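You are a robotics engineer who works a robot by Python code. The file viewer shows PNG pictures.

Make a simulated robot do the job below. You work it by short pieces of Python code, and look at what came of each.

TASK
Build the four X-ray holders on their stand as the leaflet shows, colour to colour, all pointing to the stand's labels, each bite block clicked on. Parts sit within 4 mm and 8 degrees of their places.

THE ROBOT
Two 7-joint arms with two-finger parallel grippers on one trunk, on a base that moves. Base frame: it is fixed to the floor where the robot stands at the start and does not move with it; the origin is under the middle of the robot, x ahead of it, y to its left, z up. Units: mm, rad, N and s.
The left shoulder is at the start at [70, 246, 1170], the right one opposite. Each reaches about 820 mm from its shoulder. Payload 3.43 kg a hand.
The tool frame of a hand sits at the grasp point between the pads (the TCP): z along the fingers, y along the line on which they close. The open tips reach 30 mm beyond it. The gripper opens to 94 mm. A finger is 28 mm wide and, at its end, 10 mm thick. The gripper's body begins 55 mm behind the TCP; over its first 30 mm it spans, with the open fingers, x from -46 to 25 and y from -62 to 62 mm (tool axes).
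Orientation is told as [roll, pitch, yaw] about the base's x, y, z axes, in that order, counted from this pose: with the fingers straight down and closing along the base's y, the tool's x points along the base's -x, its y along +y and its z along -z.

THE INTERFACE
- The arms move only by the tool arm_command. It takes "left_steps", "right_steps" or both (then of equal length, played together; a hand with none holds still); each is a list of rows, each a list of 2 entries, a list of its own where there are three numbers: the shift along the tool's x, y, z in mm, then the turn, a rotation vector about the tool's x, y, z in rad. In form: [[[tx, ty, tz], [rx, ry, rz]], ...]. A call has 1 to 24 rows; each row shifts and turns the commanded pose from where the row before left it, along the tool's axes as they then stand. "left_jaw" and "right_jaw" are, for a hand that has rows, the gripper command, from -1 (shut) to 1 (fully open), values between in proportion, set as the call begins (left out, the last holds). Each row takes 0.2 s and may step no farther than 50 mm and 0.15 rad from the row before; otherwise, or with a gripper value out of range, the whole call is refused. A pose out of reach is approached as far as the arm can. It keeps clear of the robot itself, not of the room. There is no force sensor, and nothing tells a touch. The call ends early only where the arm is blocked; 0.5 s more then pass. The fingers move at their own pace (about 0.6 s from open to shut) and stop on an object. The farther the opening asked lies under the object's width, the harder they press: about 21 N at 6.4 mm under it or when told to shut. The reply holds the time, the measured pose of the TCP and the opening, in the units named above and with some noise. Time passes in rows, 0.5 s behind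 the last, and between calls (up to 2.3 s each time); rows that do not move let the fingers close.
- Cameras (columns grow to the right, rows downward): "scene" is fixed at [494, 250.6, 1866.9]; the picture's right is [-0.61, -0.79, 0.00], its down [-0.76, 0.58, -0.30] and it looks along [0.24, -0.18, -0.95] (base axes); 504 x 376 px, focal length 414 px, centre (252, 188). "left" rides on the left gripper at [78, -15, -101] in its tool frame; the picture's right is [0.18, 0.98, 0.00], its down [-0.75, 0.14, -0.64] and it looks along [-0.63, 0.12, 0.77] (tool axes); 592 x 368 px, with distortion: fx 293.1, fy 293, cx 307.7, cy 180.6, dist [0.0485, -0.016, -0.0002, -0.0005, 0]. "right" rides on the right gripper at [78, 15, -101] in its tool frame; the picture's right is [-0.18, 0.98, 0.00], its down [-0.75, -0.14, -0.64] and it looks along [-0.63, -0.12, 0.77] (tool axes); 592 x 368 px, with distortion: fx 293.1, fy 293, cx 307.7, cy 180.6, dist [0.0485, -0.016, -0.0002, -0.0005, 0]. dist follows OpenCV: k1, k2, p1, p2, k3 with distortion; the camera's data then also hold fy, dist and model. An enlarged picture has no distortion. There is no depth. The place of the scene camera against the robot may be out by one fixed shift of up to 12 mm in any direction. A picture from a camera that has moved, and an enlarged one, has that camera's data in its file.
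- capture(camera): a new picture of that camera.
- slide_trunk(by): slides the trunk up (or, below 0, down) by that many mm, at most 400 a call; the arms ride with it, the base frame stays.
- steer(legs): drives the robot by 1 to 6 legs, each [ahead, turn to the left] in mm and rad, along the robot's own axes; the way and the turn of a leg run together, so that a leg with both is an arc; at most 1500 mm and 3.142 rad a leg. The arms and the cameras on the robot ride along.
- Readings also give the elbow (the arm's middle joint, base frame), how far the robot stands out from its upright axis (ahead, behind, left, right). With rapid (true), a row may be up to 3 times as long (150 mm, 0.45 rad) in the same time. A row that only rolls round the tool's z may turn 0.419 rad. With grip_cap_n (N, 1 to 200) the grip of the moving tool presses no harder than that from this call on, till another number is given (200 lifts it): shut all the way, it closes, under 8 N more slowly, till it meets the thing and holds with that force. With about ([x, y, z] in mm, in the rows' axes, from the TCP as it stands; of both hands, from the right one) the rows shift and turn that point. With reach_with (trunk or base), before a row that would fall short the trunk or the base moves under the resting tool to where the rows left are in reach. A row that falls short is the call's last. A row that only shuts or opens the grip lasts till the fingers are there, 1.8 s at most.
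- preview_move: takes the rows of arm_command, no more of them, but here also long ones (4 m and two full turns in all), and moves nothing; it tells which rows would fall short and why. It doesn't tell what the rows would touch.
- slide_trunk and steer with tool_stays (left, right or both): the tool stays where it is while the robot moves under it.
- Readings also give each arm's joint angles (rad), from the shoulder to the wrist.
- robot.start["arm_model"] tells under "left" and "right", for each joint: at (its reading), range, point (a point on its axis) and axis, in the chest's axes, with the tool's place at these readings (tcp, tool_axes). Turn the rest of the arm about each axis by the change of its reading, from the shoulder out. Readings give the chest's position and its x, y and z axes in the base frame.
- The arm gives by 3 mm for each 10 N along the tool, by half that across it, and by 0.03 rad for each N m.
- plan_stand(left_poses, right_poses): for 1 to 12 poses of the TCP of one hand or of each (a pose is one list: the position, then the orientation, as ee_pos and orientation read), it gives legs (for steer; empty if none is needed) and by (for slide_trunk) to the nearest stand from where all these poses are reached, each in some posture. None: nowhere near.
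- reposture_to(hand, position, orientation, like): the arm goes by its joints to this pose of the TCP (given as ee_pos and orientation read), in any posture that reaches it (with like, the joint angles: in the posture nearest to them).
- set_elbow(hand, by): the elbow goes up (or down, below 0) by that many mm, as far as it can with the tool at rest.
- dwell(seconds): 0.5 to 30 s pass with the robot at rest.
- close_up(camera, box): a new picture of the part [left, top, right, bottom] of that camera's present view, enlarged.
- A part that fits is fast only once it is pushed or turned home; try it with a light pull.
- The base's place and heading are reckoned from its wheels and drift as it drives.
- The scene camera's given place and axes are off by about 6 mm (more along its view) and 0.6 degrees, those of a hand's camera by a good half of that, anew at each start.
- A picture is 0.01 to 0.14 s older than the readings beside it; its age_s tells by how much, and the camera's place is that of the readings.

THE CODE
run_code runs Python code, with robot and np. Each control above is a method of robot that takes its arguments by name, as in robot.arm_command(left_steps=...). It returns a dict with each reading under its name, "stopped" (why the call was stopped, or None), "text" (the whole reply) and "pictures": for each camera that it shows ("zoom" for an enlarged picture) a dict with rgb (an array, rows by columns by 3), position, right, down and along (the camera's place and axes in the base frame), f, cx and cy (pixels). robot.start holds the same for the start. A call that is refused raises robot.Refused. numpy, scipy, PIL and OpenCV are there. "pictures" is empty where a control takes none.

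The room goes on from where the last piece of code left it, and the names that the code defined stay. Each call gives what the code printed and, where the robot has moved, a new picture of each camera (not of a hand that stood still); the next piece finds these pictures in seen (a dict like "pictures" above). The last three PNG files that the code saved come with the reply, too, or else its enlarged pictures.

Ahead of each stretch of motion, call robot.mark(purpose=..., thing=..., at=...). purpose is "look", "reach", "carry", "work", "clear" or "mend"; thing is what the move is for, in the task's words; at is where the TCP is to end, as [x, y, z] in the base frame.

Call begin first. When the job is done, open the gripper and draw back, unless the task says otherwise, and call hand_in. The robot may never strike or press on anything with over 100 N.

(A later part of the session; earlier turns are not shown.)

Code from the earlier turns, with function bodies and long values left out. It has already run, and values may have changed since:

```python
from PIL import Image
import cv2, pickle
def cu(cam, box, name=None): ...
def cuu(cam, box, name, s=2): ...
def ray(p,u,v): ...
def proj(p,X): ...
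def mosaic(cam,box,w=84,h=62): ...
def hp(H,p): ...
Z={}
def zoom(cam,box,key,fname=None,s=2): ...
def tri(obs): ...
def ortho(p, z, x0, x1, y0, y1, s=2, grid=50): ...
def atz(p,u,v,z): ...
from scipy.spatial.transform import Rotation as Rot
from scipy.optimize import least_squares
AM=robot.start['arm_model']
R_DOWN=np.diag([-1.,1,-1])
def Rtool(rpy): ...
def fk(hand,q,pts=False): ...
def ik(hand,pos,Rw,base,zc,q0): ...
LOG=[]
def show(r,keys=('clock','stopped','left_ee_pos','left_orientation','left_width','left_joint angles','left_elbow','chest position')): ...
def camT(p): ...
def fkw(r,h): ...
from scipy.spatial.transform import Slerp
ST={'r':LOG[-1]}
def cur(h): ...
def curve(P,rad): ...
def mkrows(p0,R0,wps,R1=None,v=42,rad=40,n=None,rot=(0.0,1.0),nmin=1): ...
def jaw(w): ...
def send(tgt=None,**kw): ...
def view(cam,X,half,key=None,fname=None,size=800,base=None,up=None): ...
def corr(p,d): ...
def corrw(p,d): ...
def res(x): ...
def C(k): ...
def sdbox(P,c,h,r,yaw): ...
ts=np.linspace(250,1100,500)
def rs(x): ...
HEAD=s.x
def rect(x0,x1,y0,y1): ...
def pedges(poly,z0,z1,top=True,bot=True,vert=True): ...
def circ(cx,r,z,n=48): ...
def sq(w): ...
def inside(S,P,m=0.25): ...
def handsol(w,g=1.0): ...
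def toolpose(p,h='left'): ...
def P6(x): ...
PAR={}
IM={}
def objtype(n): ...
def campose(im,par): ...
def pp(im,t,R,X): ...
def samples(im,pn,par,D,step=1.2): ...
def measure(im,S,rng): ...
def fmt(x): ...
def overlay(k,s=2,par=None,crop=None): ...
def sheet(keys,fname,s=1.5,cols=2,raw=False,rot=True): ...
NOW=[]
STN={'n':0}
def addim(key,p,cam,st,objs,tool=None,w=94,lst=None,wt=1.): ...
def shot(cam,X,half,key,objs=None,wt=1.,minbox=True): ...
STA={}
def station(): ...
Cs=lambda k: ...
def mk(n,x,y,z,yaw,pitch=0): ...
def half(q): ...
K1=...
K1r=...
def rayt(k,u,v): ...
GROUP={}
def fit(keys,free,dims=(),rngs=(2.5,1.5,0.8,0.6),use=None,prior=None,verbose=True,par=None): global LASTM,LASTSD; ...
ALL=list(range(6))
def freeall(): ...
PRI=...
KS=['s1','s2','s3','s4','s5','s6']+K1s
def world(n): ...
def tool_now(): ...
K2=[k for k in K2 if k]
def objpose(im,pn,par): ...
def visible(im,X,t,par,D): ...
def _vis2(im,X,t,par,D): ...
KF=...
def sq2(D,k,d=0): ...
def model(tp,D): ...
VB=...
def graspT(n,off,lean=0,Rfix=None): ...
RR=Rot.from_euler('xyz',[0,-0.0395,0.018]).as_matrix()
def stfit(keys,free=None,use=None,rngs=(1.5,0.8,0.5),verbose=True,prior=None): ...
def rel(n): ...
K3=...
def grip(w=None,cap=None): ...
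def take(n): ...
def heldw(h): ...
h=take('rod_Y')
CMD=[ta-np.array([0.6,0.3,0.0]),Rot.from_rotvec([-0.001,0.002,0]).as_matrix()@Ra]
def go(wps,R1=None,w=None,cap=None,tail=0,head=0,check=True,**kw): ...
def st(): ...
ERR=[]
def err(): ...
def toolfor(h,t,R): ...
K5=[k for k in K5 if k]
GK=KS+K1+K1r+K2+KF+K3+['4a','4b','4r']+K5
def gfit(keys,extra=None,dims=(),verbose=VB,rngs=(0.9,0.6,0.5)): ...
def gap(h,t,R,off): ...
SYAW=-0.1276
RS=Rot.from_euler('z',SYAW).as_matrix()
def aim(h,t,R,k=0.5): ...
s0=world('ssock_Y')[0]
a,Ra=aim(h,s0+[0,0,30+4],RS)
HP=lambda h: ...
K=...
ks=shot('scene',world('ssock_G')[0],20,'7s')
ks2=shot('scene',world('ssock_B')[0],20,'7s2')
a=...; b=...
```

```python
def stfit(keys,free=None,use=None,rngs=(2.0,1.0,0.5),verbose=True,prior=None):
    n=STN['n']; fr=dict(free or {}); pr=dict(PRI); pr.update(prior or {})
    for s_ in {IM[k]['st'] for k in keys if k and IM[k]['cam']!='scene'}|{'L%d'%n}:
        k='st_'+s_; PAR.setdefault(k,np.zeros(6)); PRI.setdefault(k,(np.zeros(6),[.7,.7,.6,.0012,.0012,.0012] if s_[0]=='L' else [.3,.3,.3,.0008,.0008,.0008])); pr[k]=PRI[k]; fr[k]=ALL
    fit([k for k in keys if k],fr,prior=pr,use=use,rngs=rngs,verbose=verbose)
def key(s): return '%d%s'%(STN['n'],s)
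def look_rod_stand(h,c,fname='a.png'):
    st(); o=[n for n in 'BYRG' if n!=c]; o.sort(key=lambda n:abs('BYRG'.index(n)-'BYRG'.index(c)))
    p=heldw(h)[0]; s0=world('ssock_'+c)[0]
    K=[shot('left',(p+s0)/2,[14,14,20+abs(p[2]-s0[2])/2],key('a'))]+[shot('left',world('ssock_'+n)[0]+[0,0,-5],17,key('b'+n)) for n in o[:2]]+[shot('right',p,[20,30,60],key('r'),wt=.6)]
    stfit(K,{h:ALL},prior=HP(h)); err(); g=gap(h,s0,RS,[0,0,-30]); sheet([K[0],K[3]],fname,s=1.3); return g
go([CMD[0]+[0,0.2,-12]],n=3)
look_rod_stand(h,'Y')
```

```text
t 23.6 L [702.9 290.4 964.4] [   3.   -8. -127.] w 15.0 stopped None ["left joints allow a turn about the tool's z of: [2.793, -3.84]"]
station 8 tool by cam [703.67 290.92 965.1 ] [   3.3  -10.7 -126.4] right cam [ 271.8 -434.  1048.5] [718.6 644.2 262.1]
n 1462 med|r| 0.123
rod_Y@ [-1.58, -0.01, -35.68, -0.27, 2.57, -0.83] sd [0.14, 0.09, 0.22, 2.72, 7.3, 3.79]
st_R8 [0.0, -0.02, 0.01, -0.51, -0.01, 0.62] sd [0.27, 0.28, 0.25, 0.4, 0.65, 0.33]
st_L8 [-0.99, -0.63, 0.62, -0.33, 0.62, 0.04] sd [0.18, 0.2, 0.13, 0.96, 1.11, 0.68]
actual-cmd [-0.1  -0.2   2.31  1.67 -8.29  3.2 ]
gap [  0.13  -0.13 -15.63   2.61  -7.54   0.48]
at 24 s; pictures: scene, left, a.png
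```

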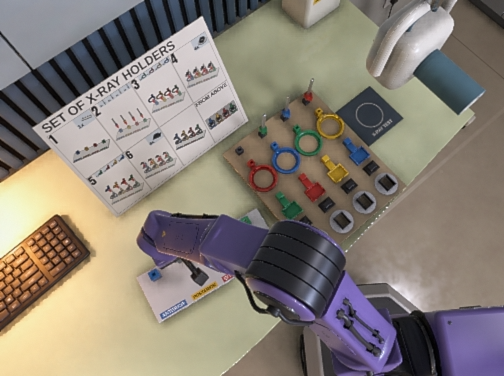

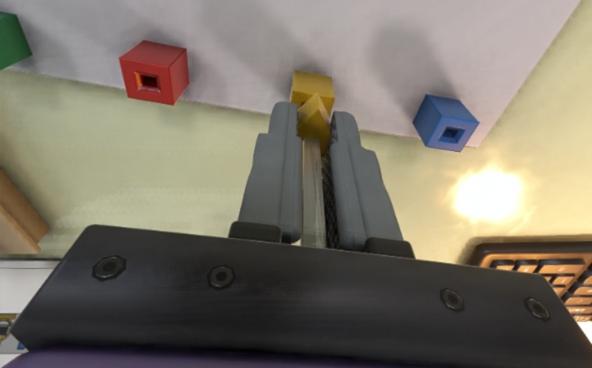

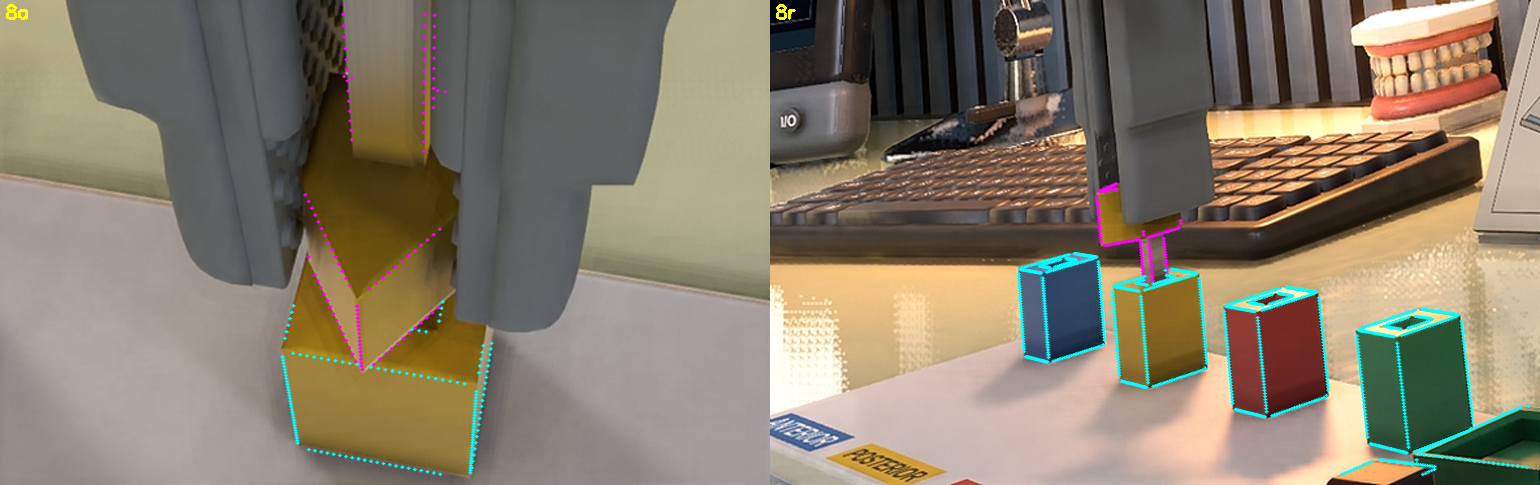

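```python
go([CMD[0]+[0,0,-15.0]],n=3)
look_rod_stand(h,'Y')
```

```text
t 24.6 L [703.  290.3 953.1] [   3.  -12. -129.] w 15.0 stopped None ["left joints allow a turn about the tool's z of: [2.967, -3.84]"]
station 9 tool by cam [702.07 291.29 952.67] [   3.7  -12.7 -124.6] right cam [ 270.5 -434.9 1049.4] [716.5 645.9 263.6]
n 1352 med|r| 0.115
rod_Y@ [-1.57, 0.0, -35.62, -0.16, 2.53, -1.08] sd [0.18, 0.09, 0.26, 2.71, 8.48, 3.82]
st_L9 [0.49, -0.94, 0.54, -0.51, -0.08, -0.17] sd [0.17, 0.2, 0.13, 0.96, 1.12, 0.7]
st_R9 [0.26, -0.19, -0.2, -1.38, 0.37, -1.5] sd [0.27, 0.27, 0.24, 0.39, 0.65, 0.33]
actual-cmd [ -0.15  -0.18   4.86   1.7  -11.03   4.77]
gap [  0.26  -0.08 -28.03   3.1  -10.31   1.79]
at 25 s; pictures: scene, left, a.png
```

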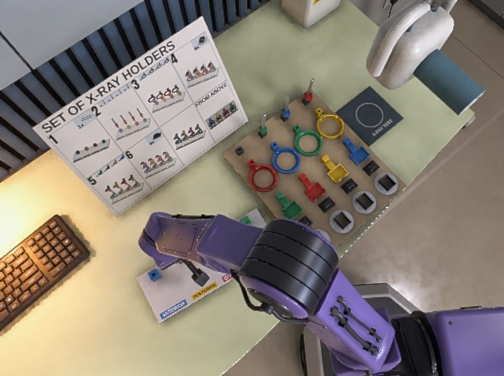

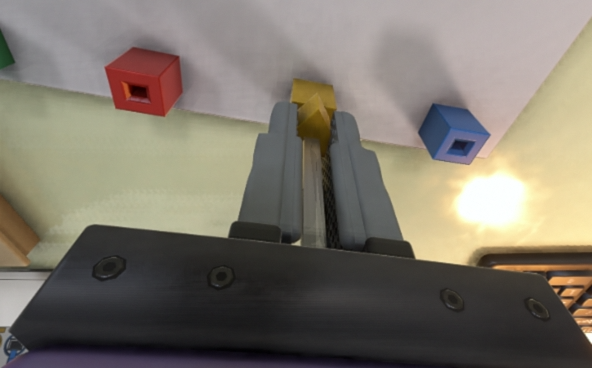

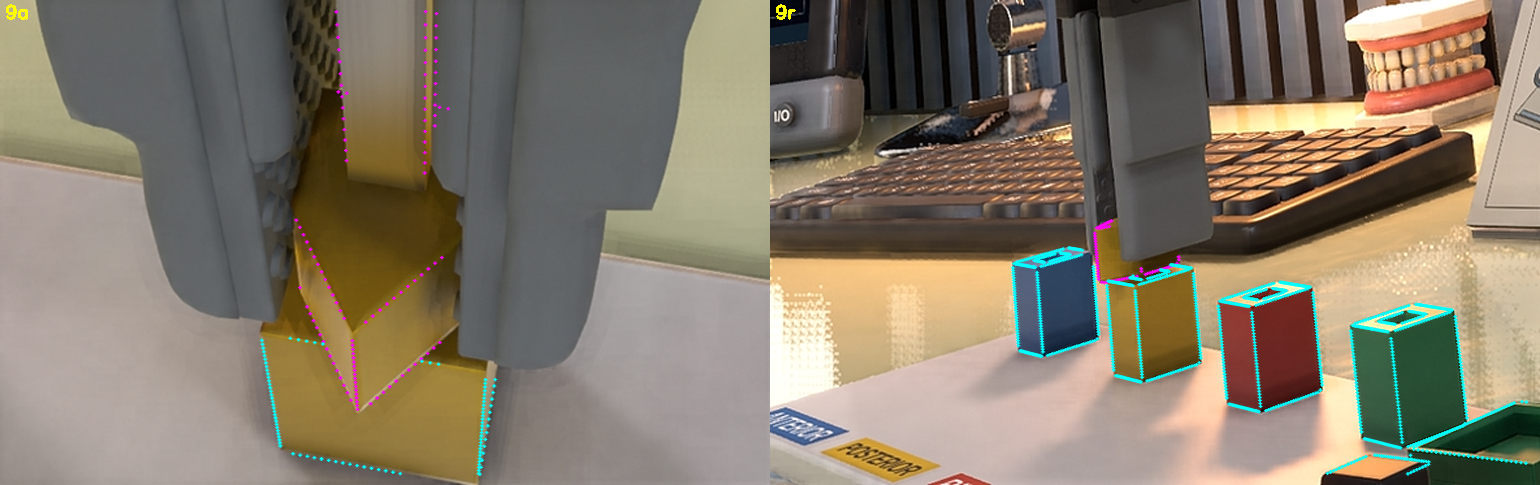

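```python
def drop(h,name):
    t,R=heldw(h); PAR[name]=np.r_[t,Rot.from_matrix(R).as_euler('xyz')]; NOW[NOW.index(h)]=name; print('placed',name,fmt(PAR[name]))
def cap_d(P,a,b,r):
    a=np.array(a,float);b=np.array(b,float); t=np.clip((P-a)@(b-a)/((b-a)@(b-a)),0,1); return np.linalg.norm(P-a-t[:,None]*(b-a),axis=1)-r
def headd(P):
    P=np.atleast_2d(P); o=np.array([6.7,0,-8.])
    return np.min([sdbox(P,HEAD[:3],HEAD[3:6],HEAD[6],HEAD[7]),cap_d(P,o+[706,-228,1168],o+[710,-228,1255],18),cap_d(P,o+[710,-228,1255],o+[710,-265,1285],18),cap_d(P,o+[570,-323,1174],o+[660,-319,1174],44)],0)
SH=np.array([136.8,-26.9,1170.1])+Rot.from_euler('z',-0.5955).apply([69.9,246.3,0])
def clear(t,R,sw=0.):
    out={}
    def sp(name,pts,r): out[name]=round(float((headd(t+np.array(pts,float)@R.T)-r).min()))
    sp('body',[[x,y,z] for x in(-20,15) for y in(-50,0,50) for z in(-65,-85,-103)],14)
    sp('cam',[[82,-17,-114],[66,-13,-135]],27); sp('wrist',[[0,0,z] for z in(-130,-160,-195)],43)
    W=t+R@[0,0,-190]; d=np.linalg.norm(W-SH); u=(W-SH)/d; a=(291**2-336**2+d*d)/(2*d); hgt=np.sqrt(max(291**2-a*a,0))
    up=np.array([0,0,1.])-u*u[2]; up/=np.linalg.norm(up); lf=np.cross(up,u); E=SH+a*u+hgt*(np.cos(sw)*up+np.sin(sw)*lf)
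    out['fore']=round(float((headd(W+np.linspace(0,1,15)[:,None]*(E-W))-np.linspace(43,58,15)).min())); out['reach']=round(d); return out
drop(h,'rod_Ys'); PAR['rod_Ys'][3:5]=0
g,Rg=graspT('rod_B',[0,0,6],Rfix=RR); top=g+Rg@[0,0,-95]
print(clear(top,Rg),clear(g,Rg))
def pick_check(n,off,extra,hf=(14,14,25),fname=None,rview=(20,30,58)):
    st(); p=world(n)[0]
    K=[shot('left',p+[0,0,5],hf,key('a'))]+[shot('left',world(e)[0]+[0,0,8],[14,14,20],key('b'+e)) for e in extra]
    if rview: K.append(shot('right',p+[0,0,20],rview,key('r'),wt=.6))
    K=[k for k in K if k]; stfit(K,verbose=False); err(); d=rel(n); print('part in hand frame',fmt(d))
    if fname: sheet([K[0],K[-1]],fname,s=1.2)
    return d,K
robot.mark(purpose='clear',thing='yellow indicator rod',at=(CMD[0]+[35,0,60]).tolist())
grip(42)
robot.mark(purpose='reach',thing='blue indicator rod',at=g.tolist())
p=CMD[0]
go([p+[8,-1,25],p+[50,-7,85],top+[-8,50,6],top,g],Rg,rad=[12,40,25,22],rot=(0.1,0.8),v=40)
d,K=pick_check('rod_B',[0,0,6],['tsock_R','ring_G'],fname='a.png')
```

```text
placed rod_Ys [ 701.47  290.54  917.57    3.1   -10.31 -125.81]
{'body': 85, 'cam': 50, 'wrist': 92, 'fore': 83, 'reach': 563} {'body': 100, 'cam': 79, 'wrist': 97, 'fore': 85, 'reach': 560}
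t 25.4 L [701.6 290.5 948.8] [   2.    0. -128.] w 41.6 stopped None ["left joints allow a turn about the tool's z of: [2.967, -3.84]"]
t 29.8 L [ 837.8 -120.4  966.8] [ -3. -39.  16.] w 41.6 stopped None ["left joints allow a turn about the tool's z of: [4.363, -2.443]"]
station 10 tool by cam [ 836.68 -121.86  966.54] [ -3.6 -39.4  17. ] right cam [ 270.6 -434.2 1048.2] [718.2 644.7 261.9]
actual-cmd [ 0.36  0.11 -0.08 -3.38 -0.11 -0.82]
part in hand frame [ -0.36   0.02 -35.91   4.28  -0.57  -0.49]
at 30 s; pictures: scene, left, a.png
```

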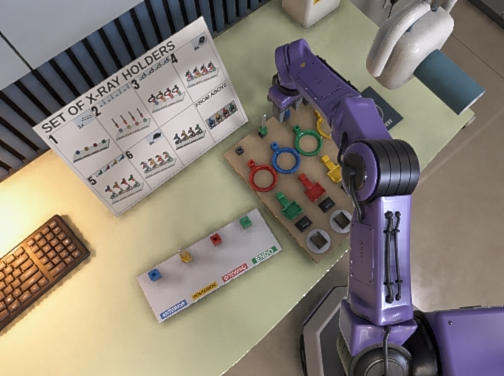

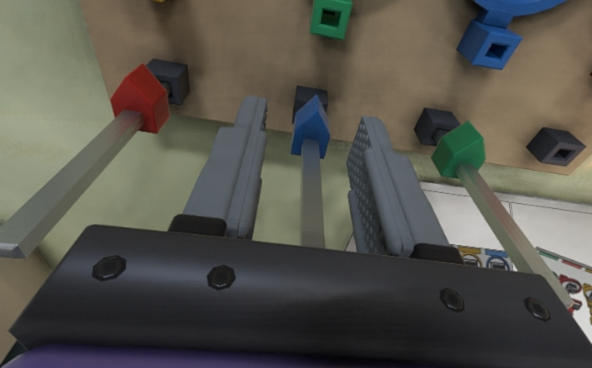

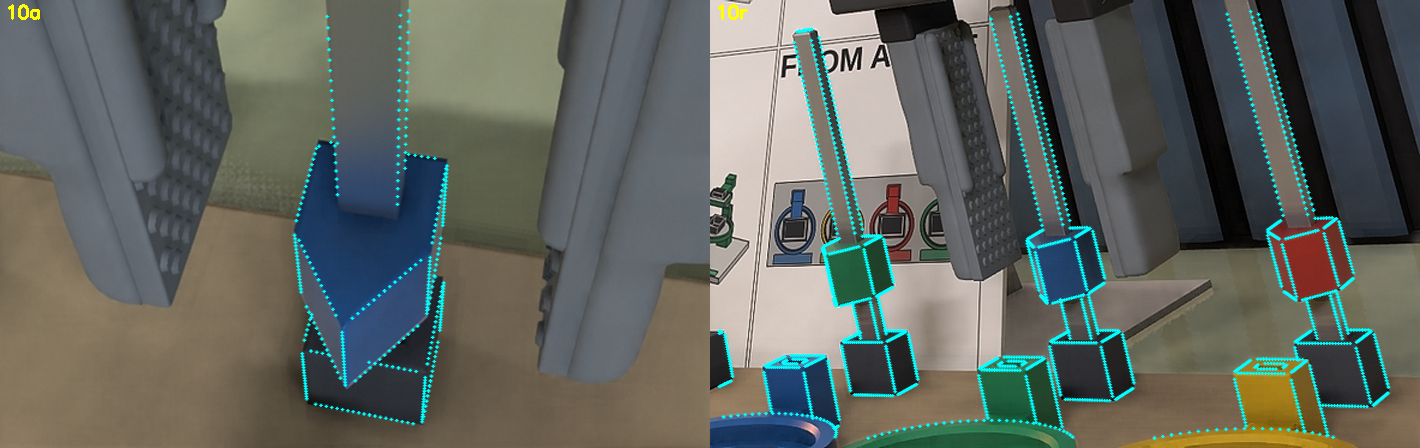

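```python
K=[shot('scene',world('rod_Ys')[0]+[0,0,20],[20,20,50],key('sY'),wt=.5),shot('scene',world('ssock_B')[0],20,key('sB'),wt=.5),shot('scene',world('ssock_G')[0],20,key('sG'),wt=.5),shot('scene',world('ssock_R')[0],20,key('sR'),wt=.5),shot('right',world('rod_Ys')[0]+[0,0,25],[20,30,60],key('rY'),wt=.6)]
KST=K
pa=dict(PAR); fit(K,{n:[0,1] for n in NOW if n.startswith('ssock')}|{'rod_Ys':ALL,'st_R%d'%STN['n']:ALL},par=pa,prior=PRI,rngs=(1.5,.8,.5)); print([fmt(PAR[n])[:2] for n in NOW if n.startswith('ssock')])
def grab(n,hf=(14,14,25),rview=(20,30,58),extra=()):
    r=grip(); st(); d=rel(n); h=take(n); p=heldw(h)[0]
    K=[shot('left',p+[0,0,5],hf,key('a'))]+[shot('left',world(e)[0]+[0,0,8],[14,14,20],key('b'+e)) for e in extra]
    if rview: K.append(shot('right',p+[0,0,20],rview,key('r'),wt=.6))
    K=[k for k in K if k]; stfit(K,{h:ALL},prior={h:(PAR[h].copy(),[1.5,.3,1.,.004,.015,.006])},verbose=[h]); return h,K
robot.mark(purpose='carry',thing='blue indicator rod',at=[712,371,953])
h,K=grab('rod_B',extra=['tsock_R','ring_G'])
assert 13.5<ST['r']['left_width']<16.5
tp,Rp=toolfor(h,world('ssock_B')[0]+[0,0,30+7],RS); p=CMD[0]
go([p+CMD[1]@[0,0,-48],[783,-88,1018],[752,325,1015],tp+[0,0,22],tp],Rp,rad=[24,30,35,16],rot=(0.08,0.9),v=42)
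look_rod_stand(h,'B')
```

```text
n 3480 med|r| 0.114
ssock_B [713.63, 370.78, 919.0, 0.0, 0.0, -127.6] sd [0.11, 0.11, 0.0, 0.0, 0.0, 0.0]
ssock_Y [703.15, 290.55, 919.0, 0.0, 0.0, -127.6] sd [0.12, 0.09, 0.0, 0.0, 0.0, 0.0]
ssock_R [692.69, 210.26, 919.0, 0.0, 0.0, -127.6] sd [0.09, 0.07, 0.0, 0.0, 0.0, 0.0]
ssock_G [682.36, 130.1, 919.0, 0.0, 0.0, -127.6] sd [0.11, 0.1, 0.0, 0.0, 0.0, 0.0]
rod_Ys [703.16, 290.46, 917.77, 3.02, -11.27, -152.07] sd [0.2, 0.13, 0.16, 3.49, 4.22, 14.83]
st_R10 [0.39, -0.17, 0.16, -0.2, -0.82, -2.31] sd [0.28, 0.28, 0.26, 0.42, 0.65, 0.34]
[array([712.04, 371.02]), array([701.54, 290.7 ]), array([691.49, 210.46]), array([681.09, 129.76])]
t 30.6 L [ 838.2 -120.8  966.5] [ -3. -39.  16.] w 15.2 stopped None ["left joints allow a turn about the tool's z of: [4.363, -2.443]"]
station 11 tool by cam [ 837.09 -122.31  966.36] [ -3.1 -39.6  16.9] right cam [ 270.7 -434.1 1048.2] [718.2 644.8 261.9]
n 1646 med|r| 0.111
rod_B@ [-0.68, -0.01, -35.82, 1.94, 4.79, -1.2] sd [0.24, 0.11, 0.31, 3.23, 9.77, 5.31]
t 34.8 L [714.3 370.9 987.5] [   0.   -8. -126.] w 15.2 stopped None ["left joints allow a turn about the tool's z of: [2.618, -3.84]"]
station 12 tool by cam [714.88 371.49 987.55] [   0.4   -8.2 -125.9] right cam [ 270.8 -434.2 1048.2] [718.3 644.7 261.8]
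n 1510 med|r| 0.139
rod_B@ [-0.56, -0.04, -35.88, 2.03, 0.32, -1.42] sd [0.16, 0.09, 0.25, 2.67, 6.71, 3.8]
st_R12 [0.21, -0.1, 0.1, -0.31, -0.36, -0.92] sd [0.28, 0.28, 0.26, 0.42, 0.65, 0.33]
st_L12 [-0.98, -0.38, 1.18, 0.06, 0.6, 0.4] sd [0.19, 0.18, 0.18, 0.91, 1.06, 0.78]
actual-cmd [ 1.29  0.12  0.25  1.95 -3.05  0.86]
gap [ 1.7   0.41  7.2   2.41 -7.24  0.63]
at 35 s; pictures: scene, left, a.png
```

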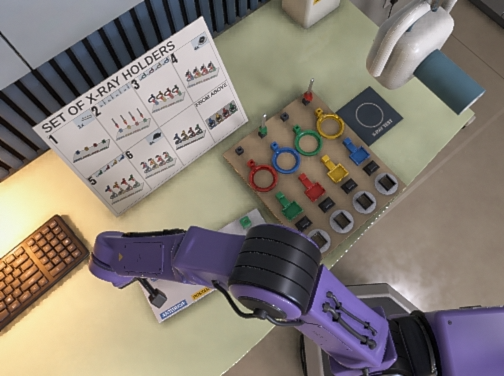

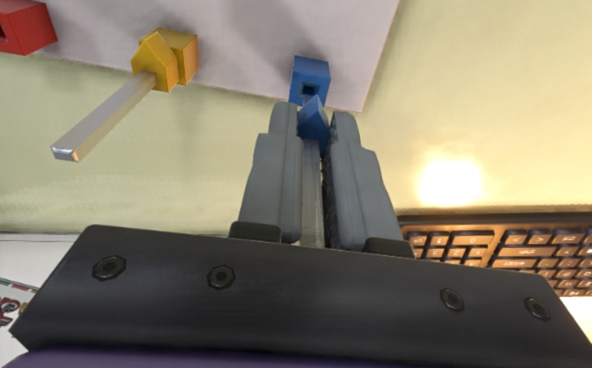

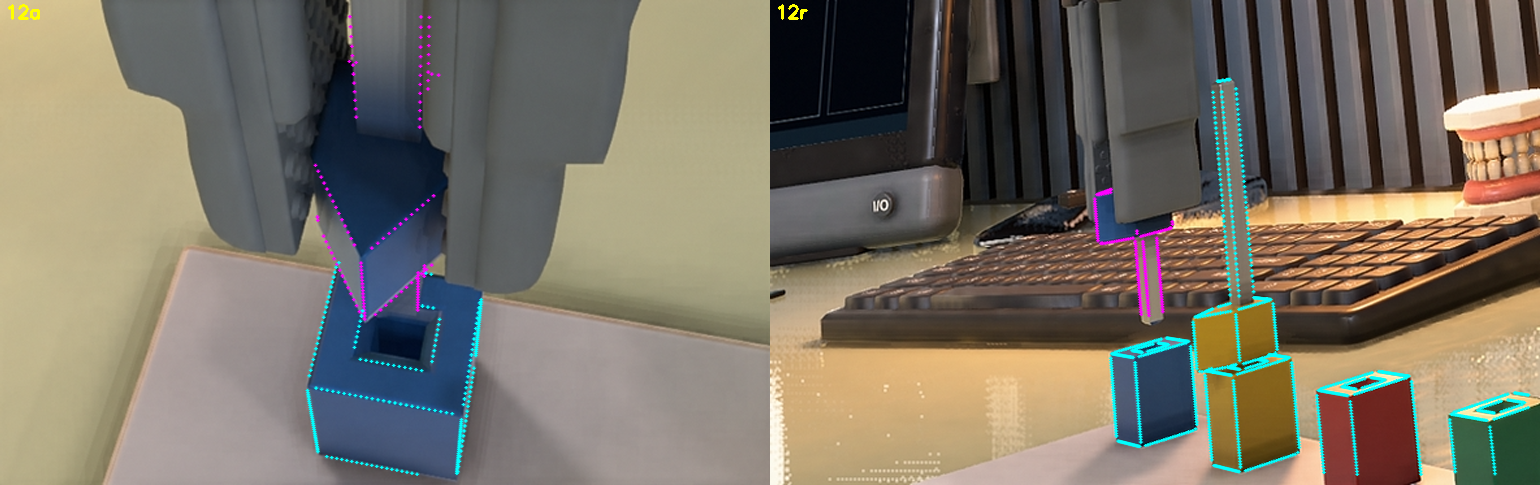

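```python
pa=dict(PAR); fit(['1sa'],{'ssock_B':[0,1],'ssock_Y':[0,1]},par=pa,rngs=(2,1,.5))
def insert_rod(h,c):
    s0=world('ssock_'+c)[0]; PAR[h][3]=0; PAR[h][5]=0
    a,Ra=aim(h,s0+[0,0,30+2],RS,0.75); b,_=aim(h,s0+[0,0,30-28-3.8],RS,0.75)
    go([a,b],Ra,n=8,rad=2,rot=(0,0.2))
    return look_rod_stand(h,c)
insert_rod(h,'B')
```

```text
n 410 med|r| 0.109
ssock_B [713.62, 370.74, 919.0, 0.0, 0.0, -127.6] sd [0.17, 0.15, 0.0, 0.0, 0.0, 0.0]
ssock_Y [703.19, 290.55, 919.0, 0.0, 0.0, -127.6] sd [0.18, 0.16, 0.0, 0.0, 0.0, 0.0]
t 36.7 L [713.4 371.1 952.1] [   2.    0. -127.] w 15.2 stopped None ["left joints allow a turn about the tool's z of: [2.618, -4.014]"]
station 13 tool by cam [713.5  371.21 953.55] [   2.2   -0.1 -125.6] right cam [ 270.2 -434.3 1048.2] [718.  644.7 262.5]
n 1496 med|r| 0.135
rod_B@ [-0.57, -0.02, -35.87, 0.09, -1.03, -0.24] sd [0.2, 0.09, 0.26, 2.78, 8.63, 3.82]
st_L13 [-1.2, -0.59, 0.12, 0.29, 0.91, 0.16] sd [0.17, 0.18, 0.17, 1.0, 1.07, 0.97]
st_R13 [0.26, -0.15, 0.09, -0.26, -0.42, -1.15] sd [0.28, 0.28, 0.25, 0.41, 0.65, 0.33]
actual-cmd [ 0.59 -0.25  4.1   3.98 -1.48  2.79]
gap [ -0.38  -0.2  -27.88   2.49  -0.24   1.91]
at 37 s; pictures: scene, left, a.png
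```

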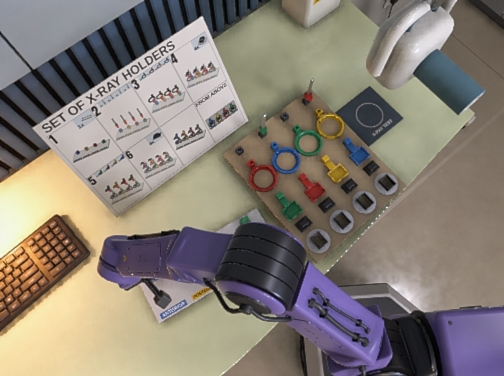

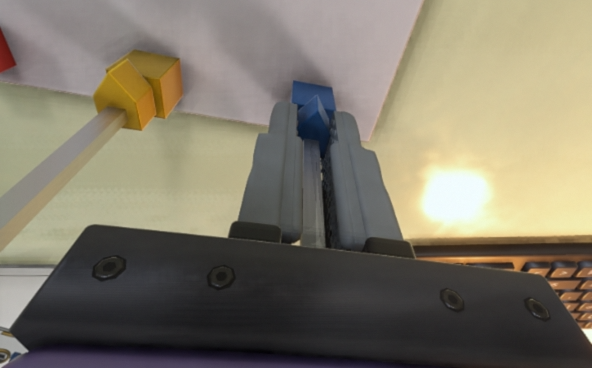

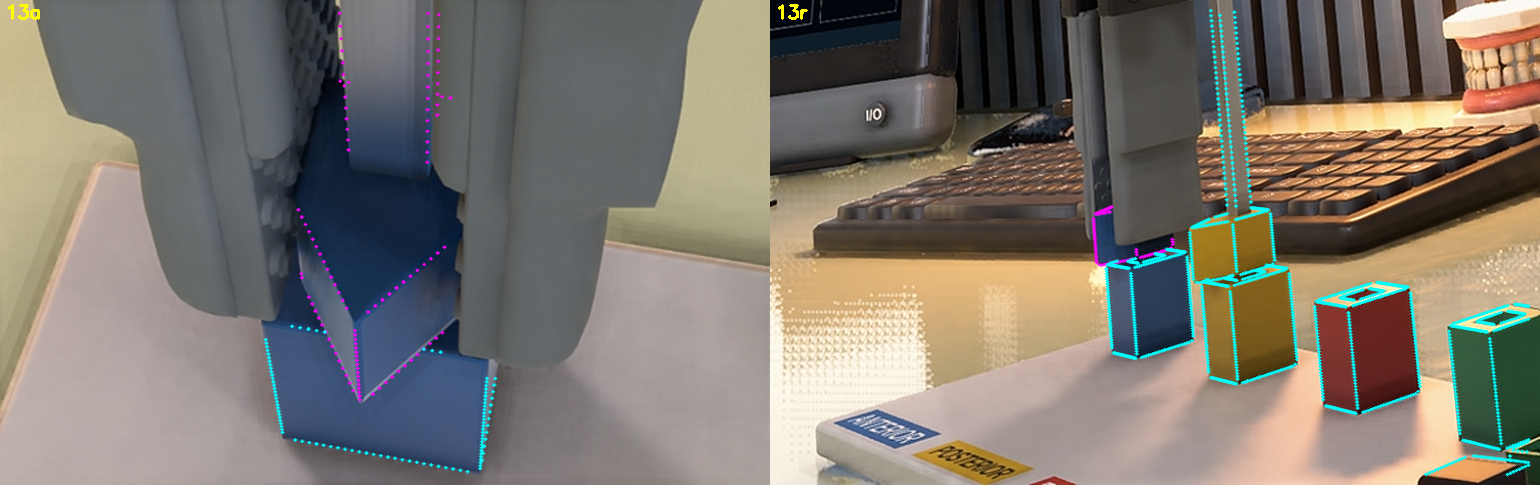

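```python
def CC(k):
    p=Z[k] if isinstance(k,str) else k; return corr(p,PAR['cam_'+p['cam']])
sil=[(CC('tube'),u,v) for u,v in [(210,375),(213,340),(250,235),(287,160),(315,125),(345,518),(385,517),(430,490),(480,445),(300,490),(230,425),(640,280),(690,215),(716,165),(717,110),(695,78)]]
sil+=[(CC('rhead2'),u,v) for u,v in [(315,577),(400,575),(470,572),(505,555),(520,520),(518,420)]]
RAYS=[ray(*a) for a in sil]
cone=tri([(CC('rhead'),450,475),(CC('tube'),743,665)])[0]; yk=tri([(CC('rhead2'),205,440),(CC('tube'),265,440)]); print(cone,yk)
def rs(x): return np.r_[[sdbox(o+ts[:,None]*d,x[:3],x[3:6],x[6],x[7]).min() for o,d in RAYS],(x[2]-cone[2])/2]
s=least_squares(rs,HEAD,bounds=([600,-400,1100,20,20,20,10,-0.2],[800,-200,1250,120,130,130,45,0.3])); print(HEAD,s.x,s.fun.round(1)); HEAD=s.x
tn,Rn=tool_now()
q=view('right',tn+Rn@[40,0,-120],90,'rcam','a.png',size=720)
q2=view('scene',tn+Rn@[60,-10,-120],70,'scam','b.png',size=560)
for k,f in(('rcam','a.png'),('scam','b.png')):
    I=Z[k]['rgb'].copy()
    for c,r_ in (([82,-17,-114],20),([0,0,-195],43)):
        X=tn+Rn@c; uv=proj(CC(k),X)[0]; cv2.circle(I,tuple(uv.astype(int).tolist()),int(r_*Z[k]['f']/np.linalg.norm(X-Z[k]['position'])),(0,255,0),1)
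    Image.fromarray(I).save(f)
```

```text
[ 544.87 -284.02 1163.4 ] (array([ 708.18, -227.59, 1153.29]), [np.float64(0.7559831551385341), np.float64(0.7559831551385572)])
[ 717.33 -313.49 1168.17   48.74   65.55   74.77   27.63    0.01] [ 716.85 -316.55 1166.11   48.91   64.73   77.65   27.71   -0.01] [-0.9 -0.1  2.1  0.4 -1.5 -0.4  0.2  0.2 -2.1 -0.6  0.6 -0.3  1.4  0.6  0.7  0.3  0.7  0.4 -0.3 -0.4 -0.7 -0.3  1.4]
at 37 s; pictures: a.png, b.png
```

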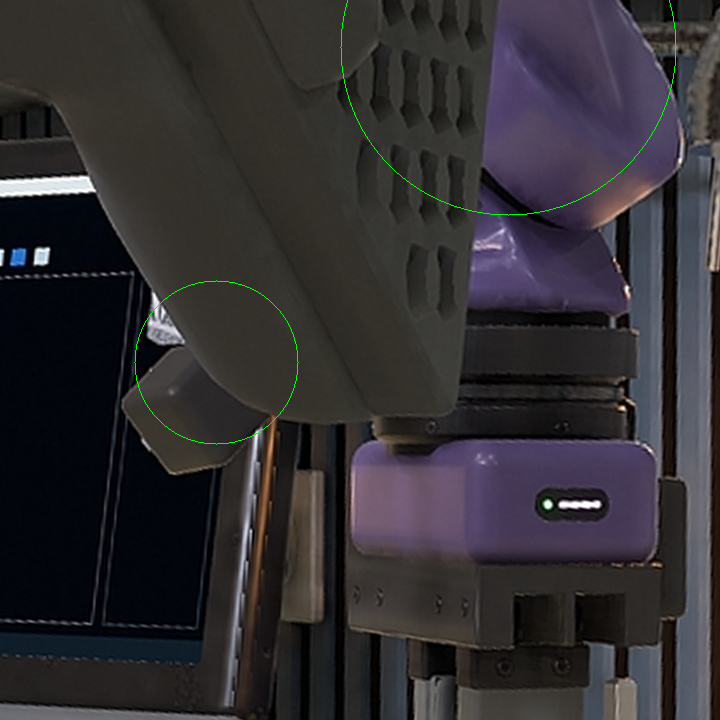

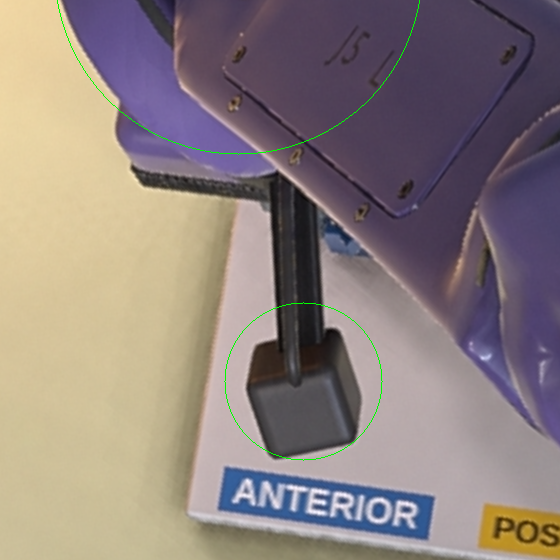

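```python
def headd(P):
    P=np.atleast_2d(P)
    return np.min([sdbox(P,HEAD[:3],HEAD[3:6],HEAD[6],HEAD[7]),cap_d(P,[710,-228,1160],[714,-228,1245],19),cap_d(P,[714,-228,1245],[714,-265,1280],19),cap_d(P,[575,-324,1164],[665,-322,1164],46)],0)
def clear(t,R,sw=0.):
    out={}
    def sp(name,pts,r): out[name]=round(float((headd(t+np.array(pts,float)@R.T)-np.array(r)).min()))
    sp('body',[[x,y,z] for x in(-30,12) for y in(-50,0,50) for z in(-62,-78,-92)],14)
    sp('cam',[[85,-16,-102],[80,-15,-122],[58,-11,-114]],[19,8,15]); sp('wrist',[[0,0,z] for z in(-130,-160,-195)],[38,42,45])
    W=t+R@[0,0,-190]; d=np.linalg.norm(W-SH); u=(W-SH)/d; a=(291**2-336**2+d*d)/(2*d); hgt=np.sqrt(max(291**2-a*a,0))
    up=np.array([0,0,1.])-u*u[2]; up/=np.linalg.norm(up); lf=np.cross(up,u); E=SH+a*u+hgt*(np.cos(sw)*up+np.sin(sw)*lf)
    out['fore']=round(float((headd(W+np.linspace(0,1,15)[:,None]*(E-W))-np.linspace(45,58,15)).min())); out['reach']=round(d); return out
def mkrows(p0,R0,wps,R1=None,v=42,rad=40,n=None,rot=(0.0,1.0),nmin=1,Rk=None,poses=False):
    """Rk: optional {waypoint index: R} orientation keys"""
    R1=R0 if R1 is None else R1
    C=curve([p0]+list(wps),rad); s=np.r_[0,np.cumsum(np.linalg.norm(np.diff(C,axis=0),axis=1))]; Ltot=s[-1]
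    ks=[0,rot[0]+1e-6]; RK=[R0,R0]
    for i,Ri in sorted((Rk or {}).items()):
        ks.append(s[np.linalg.norm(C-np.array(wps[i]),axis=1).argmin()]/Ltot); RK.append(Ri)
    ks+=[rot[1]-1e-6,1]; RK+=[R1,R1]; SL=Slerp(ks,Rot.from_matrix(RK))
    fixed=n is not None
    if n is None: n=min(int(max(np.ceil(Ltot/v*1.33),nmin)),24)
    while True:
        t=np.arange(n+1)/n; a=0.25
        u=np.where(t<a,t*t/(2*a*(1-a)),np.where(t>1-a,1-(1-t)**2/(2*a*(1-a)),(t-a/2)/(1-a)))
        Ps=np.stack([np.interp(u*Ltot,s+np.arange(len(s))*1e-9,C[:,k]) for k in range(3)],1); Ps[-1]=C[-1]
        Rs=SL(np.clip(u,0,1)).as_matrix()
        rows=[[(Rs[i].T@(Ps[i+1]-Ps[i])).tolist(),Rot.from_matrix(Rs[i].T@Rs[i+1]).as_rotvec().tolist()] for i in range(n)]
        if max(np.linalg.norm(r[1]) for r in rows)<0.14 or n>=24: break
        n+=1
    return (Ps,Rs) if poses else rows
def pathclear(wps,R1,start=None,sw=(-0.2,0.,0.3),**kw):
    p0,R0_=start or CMD; Ps,Rs=mkrows(p0,R0_,wps,R1,poses=True,**kw); cs=[clear(p,R,s_) for p,R in zip(Ps,Rs) for s_ in sw]
    o={k:(max if k=='reach' else min)(c[k] for c in cs) for k in cs[0]}; print(len(Ps)-1,'rows',o); return Ps,Rs
drop(h,'rod_Bs'); PAR['rod_Bs'][3:5]=0
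g,Rg=graspT('rod_R',[0,0,6],Rfix=RR); top=g+Rg@[0,0,-92]; p=CMD[0]
wps=[p+[8,-1,25],p+[50,-7,85],top+[-22,80,4],top,g]; kw=dict(rad=[12,40,30,18],rot=(0.1,0.985),v=40,Rk={3:Rot.from_euler('z',-0.33).as_matrix()@Rg})
Ps,Rs=pathclear(wps,Rg,**kw); print(Ps[-9:].round())
print(LOG[-5]['left_elbow'],LOG[-5]['left_ee_pos'])
```

```text
placed rod_Bs [ 711.63  370.8   917.72    2.49   -0.24 -125.69]
24 rows {'body': 38, 'cam': 20, 'wrist': 52, 'fore': 21, 'reach': 600}
[[ 809.  -79. 1060.]
 [ 815. -120. 1062.]
 [ 825. -159. 1060.]
 [ 835. -193. 1052.]
 [ 837. -196. 1021.]
 [ 838. -196.  997.]
 [ 838. -196.  980.]
 [ 839. -196.  970.]
 [ 839. -196.  966.]]
[510.6, 186.5, 1393.6] [701.6, 290.5, 948.8]
at 37 s; pictures: none, as the robot has not moved
```

```python
def swivel(r):
    W=np.array(r['left_ee_pos'])+Rtool(r['left_orientation'])@[0,0,-190]; u=(W-SH)/np.linalg.norm(W-SH)
    up=np.array([0,0,1.])-u*u[2]; up/=np.linalg.norm(up); lf=np.cross(up,u)
    T,A,P=fk('left',np.array(r['left_joint angles']),True); E=np.array(r['chest axes']).T@P[3]+np.array(r['chest position'])
    return round(float(np.arctan2((E-SH)@lf,(E-SH)@up)),2),E.round()
for n,s_ in STA.items(): print(n,s_['r']['left_ee_pos'],swivel(s_['r']),s_['r']['left_joint angles'])
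```

```text
1 [757.0, 106.0, 1088.9] (0.35, array([ 467.,  205., 1419.])) [2.962, 0.435, -0.339, 1.785, -0.038, -1.244, 0.719]
2 [830.5, 27.4, 994.3] (0.25, array([ 556.,  135., 1357.])) [2.47, 0.426, -0.124, 1.478, -0.033, -1.059, 0.719]
3 [835.0, 28.4, 965.9] (0.23, array([ 567.,  128., 1344.])) [2.4, 0.428, -0.117, 1.456, -0.051, -1.002, 0.7]
4 [835.5, 28.3, 965.7] (0.23, array([ 567.,  128., 1343.])) [2.398, 0.428, -0.117, 1.454, -0.049, -1.002, 0.7]
5 [705.8, 290.9, 990.2] (0.0, array([ 479.,  198., 1414.])) [2.866, 0.391, -0.932, 1.95, 0.222, -0.826, -0.307]
6 [702.5, 290.0, 976.3] (-0.09, array([ 495.,  181., 1408.])) [2.775, 0.365, -0.942, 1.962, 0.36, -0.782, -0.435]
7 [702.5, 290.0, 976.3] (-0.09, array([ 495.,  181., 1408.])) [2.775, 0.365, -0.942, 1.962, 0.36, -0.782, -0.435]
8 [702.9, 290.4, 964.4] (-0.09, array([ 501.,  184., 1403.])) [2.756, 0.391, -0.932, 1.962, 0.351, -0.745, -0.449]
9 [703.0, 290.3, 953.1] (-0.09, array([ 507.,  188., 1396.])) [2.733, 0.421, -0.918, 1.953, 0.344, -0.709, -0.459]
10 [837.8, -120.4, 966.8] (-0.35, array([ 540.,  -23., 1295.])) [2.114, -0.093, -0.349, 1.122, 0.719, -1.201, 0.635]
11 [838.2, -120.8, 966.5] (-0.35, array([ 540.,  -23., 1294.])) [2.11, -0.093, -0.349, 1.119, 0.719, -1.203, 0.637]
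12 [714.3, 370.9, 987.5] (-0.19, array([ 514.,  201., 1388.])) [2.71, 0.468, -1.105, 1.754, 0.518, -0.937, -0.623]
13 [713.4, 371.1, 952.1] (-0.18, array([ 527.,  210., 1373.])) [2.662, 0.534, -1.065, 1.751, 0.499, -0.848, -0.651]
at 37 s; pictures: none, as the robot has not moved
```

```python
def tab(name,t,R): print(name,{k:v for k,v in clear(t,R).items() if k!='fore'},[clear(t,R,s_)['fore'] for s_ in(-.8,-.6,-.4,-.2,0,.3)])
tab('rodR top',top,Rot.from_euler('z',-0.33).as_matrix()@Rg); tab('rodR',g,Rg); tab('rodR+25',g+[0,0,25],Rg); tab('rodB',np.array([837.8,-120.4,966.8]),Rg);tab('rodBtop',np.array([834,-120.4,1062]),Rg)
R22=Rot.from_euler('z',0.02).as_matrix()
for n,off in (('ring_Y',[0,0,9]),('ring_G',[0,0,9]),('block_B',[0,0,8]),('block_Y',[0,0,8]),('sens_4',[0,0,7]),('coll_4',[0,0,7])):
    for lean in (0,0.2,-0.3,-0.45):
        t,R=graspT(n,off,lean,R22); tab('%s lean %.2f'%(n,lean),t+[0,0,20],R)
```

```text
rodR top {'body': 37, 'cam': 19, 'wrist': 55, 'reach': 601} [9, 13, 18, 23, 26, 32]
rodR {'body': 67, 'cam': 38, 'wrist': 53, 'reach': 600} [8, 12, 16, 21, 26, 34]
rodR+25 {'body': 56, 'cam': 26, 'wrist': 53, 'reach': 600} [8, 12, 16, 21, 26, 33]
rodB {'body': 108, 'cam': 98, 'wrist': 97, 'reach': 561} [57, 63, 70, 78, 84, 91]
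rodBtop {'body': 91, 'cam': 59, 'wrist': 92, 'reach': 563} [60, 67, 73, 78, 83, 88]
ring_Y lean 0.00 {'body': 44, 'cam': 38, 'wrist': 26, 'reach': 570} [-10, -6, -1, 4, 9, 14]
ring_Y lean 0.20 {'body': 59, 'cam': 30, 'wrist': 56, 'reach': 606} [12, 16, 20, 25, 29, 36]
ring_Y lean -0.30 {'body': 39, 'cam': 53, 'wrist': -26, 'reach': 520} [-27, -26, -25, -23, -23, -23]
ring_Y lean -0.45 {'body': 36, 'cam': 66, 'wrist': -21, 'reach': 499} [-19, -19, -19, -19, -19, -19]
ring_G lean 0.00 {'body': 91, 'cam': 92, 'wrist': 71, 'reach': 529} [48, 53, 59, 64, 68, 71]
ring_G lean 0.20 {'body': 101, 'cam': 87, 'wrist': 103, 'reach': 567} [58, 65, 72, 79, 86, 94]
ring_G lean -0.30 {'body': 88, 'cam': 111, 'wrist': 43, 'reach': 474} [42, 43, 44, 44, 44, 44]
ring_G lean -0.45 {'body': 87, 'cam': 124, 'wrist': 45, 'reach': 450} [46, 46, 46, 46, 46, 46]
block_B lean 0.00 {'body': 31, 'cam': 62, 'wrist': -26, 'reach': 489} [-25, -25, -25, -25, -25, -25]
block_B lean 0.20 {'body': 31, 'cam': 43, 'wrist': -26, 'reach': 521} [-28, -27, -26, -25, -25, -25]
block_B lean -0.30 {'body': 29, 'cam': 99, 'wrist': 31, 'reach': 446} [31, 31, 31, 31, 31, 31]
block_B lean -0.45 {'body': 37, 'cam': 111, 'wrist': 36, 'reach': 428} [37, 37, 37, 37, 37, 37]
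block_Y lean 0.00 {'body': 83, 'cam': 117, 'wrist': 43, 'reach': 440} [43, 43, 43, 43, 43, 43]
block_Y lean 0.20 {'body': 82, 'cam': 98, 'wrist': 43, 'reach': 475} [41, 43, 43, 43, 43, 43]
block_Y lean -0.30 {'body': 81, 'cam': 148, 'wrist': 74, 'reach': 391} [74, 74, 74, 74, 74, 74]
block_Y lean -0.45 {'body': 86, 'cam': 164, 'wrist': 98, 'reach': 371} [97, 97, 97, 97, 97, 97]
sens_4 lean 0.00 {'body': 57, 'cam': 87, 'wrist': 31, 'reach': 431} [32, 32, 32, 32, 32, 32]
sens_4 lean 0.20 {'body': 50, 'cam': 77, 'wrist': 10, 'reach': 459} [12, 12, 12, 12, 12, 12]
sens_4 lean -0.30 {'body': 72, 'cam': 115, 'wrist': 40, 'reach': 396} [40, 40, 40, 40, 40, 40]
sens_4 lean -0.45 {'body': 74, 'cam': 133, 'wrist': 55, 'reach': 384} [55, 55, 55, 55, 55, 55]
coll_4 lean 0.00 {'body': 75, 'cam': 107, 'wrist': 34, 'reach': 402} [35, 35, 35, 35, 35, 35]
coll_4 lean 0.20 {'body': 76, 'cam': 89, 'wrist': 32, 'reach': 426} [32, 32, 32, 32, 32, 32]
coll_4 lean -0.30 {'body': 77, 'cam': 143, 'wrist': 64, 'reach': 374} [64, 64, 64, 64, 64, 64]
coll_4 lean -0.45 {'body': 85, 'cam': 163, 'wrist': 87, 'reach': 365} [86, 86, 86, 86, 86, 86]
at 37 s; pictures: none, as the robot has not moved
```

```python
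def foreplot(fname,cam='scene',half=170):
    r=ST['r']; T,A,P=fk('left',np.array(r['left_joint angles']),True); Cc=np.array(r['chest axes']).T; P=P@Cc.T+np.array(r['chest position']); W,E=P[5],P[3]
    q=view(cam,W*0.65+E*0.35,half,'tmp',None,size=800); I=q['rgb'].copy(); p=CC('tmp')
    for f,r_ in zip(np.linspace(0,1,8),np.linspace(45,58,8)):
        X=W+f*(E-W); uv=proj(p,X)[0]; cv2.circle(I,tuple(uv.astype(int).tolist()),int(r_*p['f']/np.linalg.norm(X-p['position'])),(0,255,0),1)
    Image.fromarray(I).save(fname)
foreplot('a.png')
```

```text
at 37 s; pictures: a.png
```

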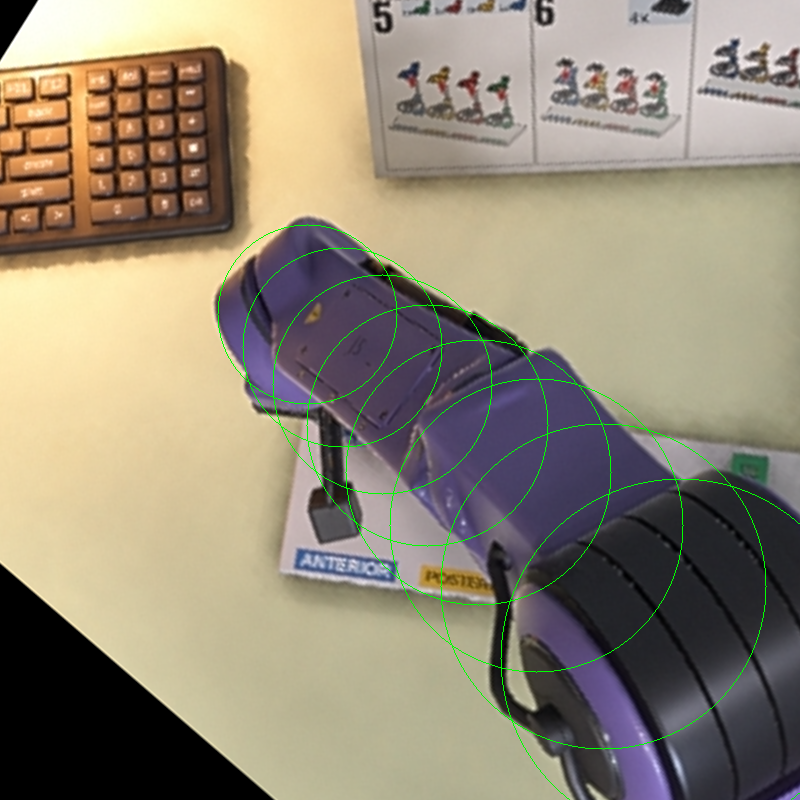

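```python
CH=np.array([136.8,-26.9,1170.1]); RC=Rot.from_euler('z',-0.5955).as_matrix()
def fkW(q):
    T,A,P=fk('left',q,True); return RC@T+CH,RC@A,P@RC.T+CH
def swq(q):
    T,A,P=fkW(q); u=(P[5]-SH)/np.linalg.norm(P[5]-SH); up=np.array([0,0,1.])-u*u[2]; up/=np.linalg.norm(up); lf=np.cross(up,u); return np.arctan2((P[3]-SH)@lf,(P[3]-SH)@up)
def iks(t,R,sw,q0=None):
    lo,hi=np.array(AM['left']['range']).T; q0=np.array([2.3,0.4,0.1,1.2,0,-1.3,0.8]) if q0 is None else q0
    def f(q):
        T,A,P=fkW(q); return np.r_[T-t,300*Rot.from_matrix(A@R.T).as_rotvec(),100*(swq(q)-sw)]
    s=least_squares(f,q0,bounds=(lo+.02,hi-.02)); return s.x,np.linalg.norm(s.fun)
def rpy(R): return Rot.from_matrix(R@R_DOWN).as_euler('xyz')
A0=p+[45,-6,112]; Rt_=Rot.from_euler('z',-0.3).as_matrix()@Rg; B0=top+[-14,50,12]
qa,e=iks(A0,CMD[1],-0.25,np.array(ST['r']['left_joint angles'])); qb,e2=iks(B0,Rt_,0.45); print(qa,e,qb,e2)
for f in np.linspace(0,1,9):
    T,A,P=fkW(qa+f*(qb-qa)); print(T.round(),rpy(A).round(2),clear(T,A,swq(qa+f*(qb-qa))))
```

```text
[ 2.68  0.4  -1.1   1.55  0.63 -1.24 -0.47] 2.706658423755123e-12 [ 2.28  0.29  0.34  1.09 -0.06 -1.47  0.9 ] 2.9177205151915016e-13
[ 757.  365. 1061.] [-0.    0.   -0.13] {'body': 511, 'cam': 551, 'wrist': 531, 'fore': 401, 'reach': 488}
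[ 791.  306. 1056.] [ 0.01  0.04 -0.18] {'body': 456, 'cam': 493, 'wrist': 473, 'fore': 382, 'reach': 499}
[ 818.  242. 1052.] [ 0.03  0.06 -0.23] {'body': 398, 'cam': 432, 'wrist': 413, 'fore': 352, 'reach': 510}
[ 836.  176. 1048.] [ 0.04  0.08 -0.26] {'body': 337, 'cam': 369, 'wrist': 351, 'fore': 314, 'reach': 520}
[ 847.  109. 1046.] [ 0.06  0.07 -0.29] {'body': 276, 'cam': 305, 'wrist': 289, 'fore': 268, 'reach': 530}
[ 850.   42. 1046.] [ 0.06  0.06 -0.31] {'body': 216, 'cam': 241, 'wrist': 228, 'fore': 217, 'reach': 539}
[ 846.  -24. 1050.] [ 0.06  0.03 -0.32] {'body': 157, 'cam': 177, 'wrist': 170, 'fore': 164, 'reach': 548}
[ 836.  -87. 1058.] [ 0.04 -0.   -0.31] {'body': 103, 'cam': 115, 'wrist': 116, 'fore': 113, 'reach': 557}
[ 821. -146. 1070.] [ 0.   -0.04 -0.28] {'body': 58, 'cam': 56, 'wrist': 68, 'fore': 66, 'reach': 565}
at 37 s; pictures: none, as the robot has not moved
```

```python
def repose(t,R,sw):
    q,e=iks(t,R,sw); assert e<1e-3
    r=robot.reposture_to(hand='left',position=[float(v) for v in t],orientation=rpy(R).tolist(),like=q.tolist())
    ST['r']=r; LOG.append(r); CMD[:]=[np.array(t,float),R]
    print('t',r['clock'],r['left_ee_pos'],r['left_orientation'],r['stopped'],swivel(r),r['left_joint angles'],r['chest position'],[k for k in r if k not in LOG[-2]])
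    if r['stopped'] or np.linalg.norm(np.array(r['left_ee_pos'])-t)>8: print(r['text']); raise RuntimeError('repose')
    return r
A0=p+[45,-6,126]; B0=top+[-14,50,27]
robot.mark(purpose='clear',thing='blue indicator rod',at=A0.tolist())
grip(42)
go([p+[6,-1,40],A0],v=42,rad=25)
robot.mark(purpose='reach',thing='red indicator rod',at=g.tolist())
repose(B0,Rt_,0.45)
kw=dict(rad=[18],rot=(0.0,0.985),v=30,Rk={0:Rt_})
Ps,Rs=pathclear([top,g],Rg,sw=(0.3,0.5),**kw); print(Ps.round())
```

```text
t 37.3 L [711.3 369.6 948.3] [   2.    2. -127.] w 41.8 stopped None ["left joints allow a turn about the tool's z of: [2.618, -4.014]"]
t 38.9 L [ 756.5  362.3 1077. ] [  -4.    3. -127.] w 41.8 stopped None ["left joints allow a turn about the tool's z of: [2.793, -3.665]"]
t 41.5 [821.8, -146.3, 1084.8] [0.0, -0.036, -0.287] None (0.41, array([ 561.,   66., 1338.])) [2.3, 0.269, 0.305, 1.066, 0.003, -1.51, 0.885] [137.7, -26.9, 1171.8] []
7 rows {'body': 39, 'cam': 18, 'wrist': 52, 'fore': 32, 'reach': 600}
[[ 821. -146. 1085.]
 [ 823. -153. 1082.]
 [ 829. -173. 1071.]
 [ 835. -193. 1054.]
 [ 837. -196. 1026.]
 [ 838. -196.  998.]
 [ 839. -196.  974.]
 [ 839. -196.  966.]]
at 41 s; pictures: scene, left
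```

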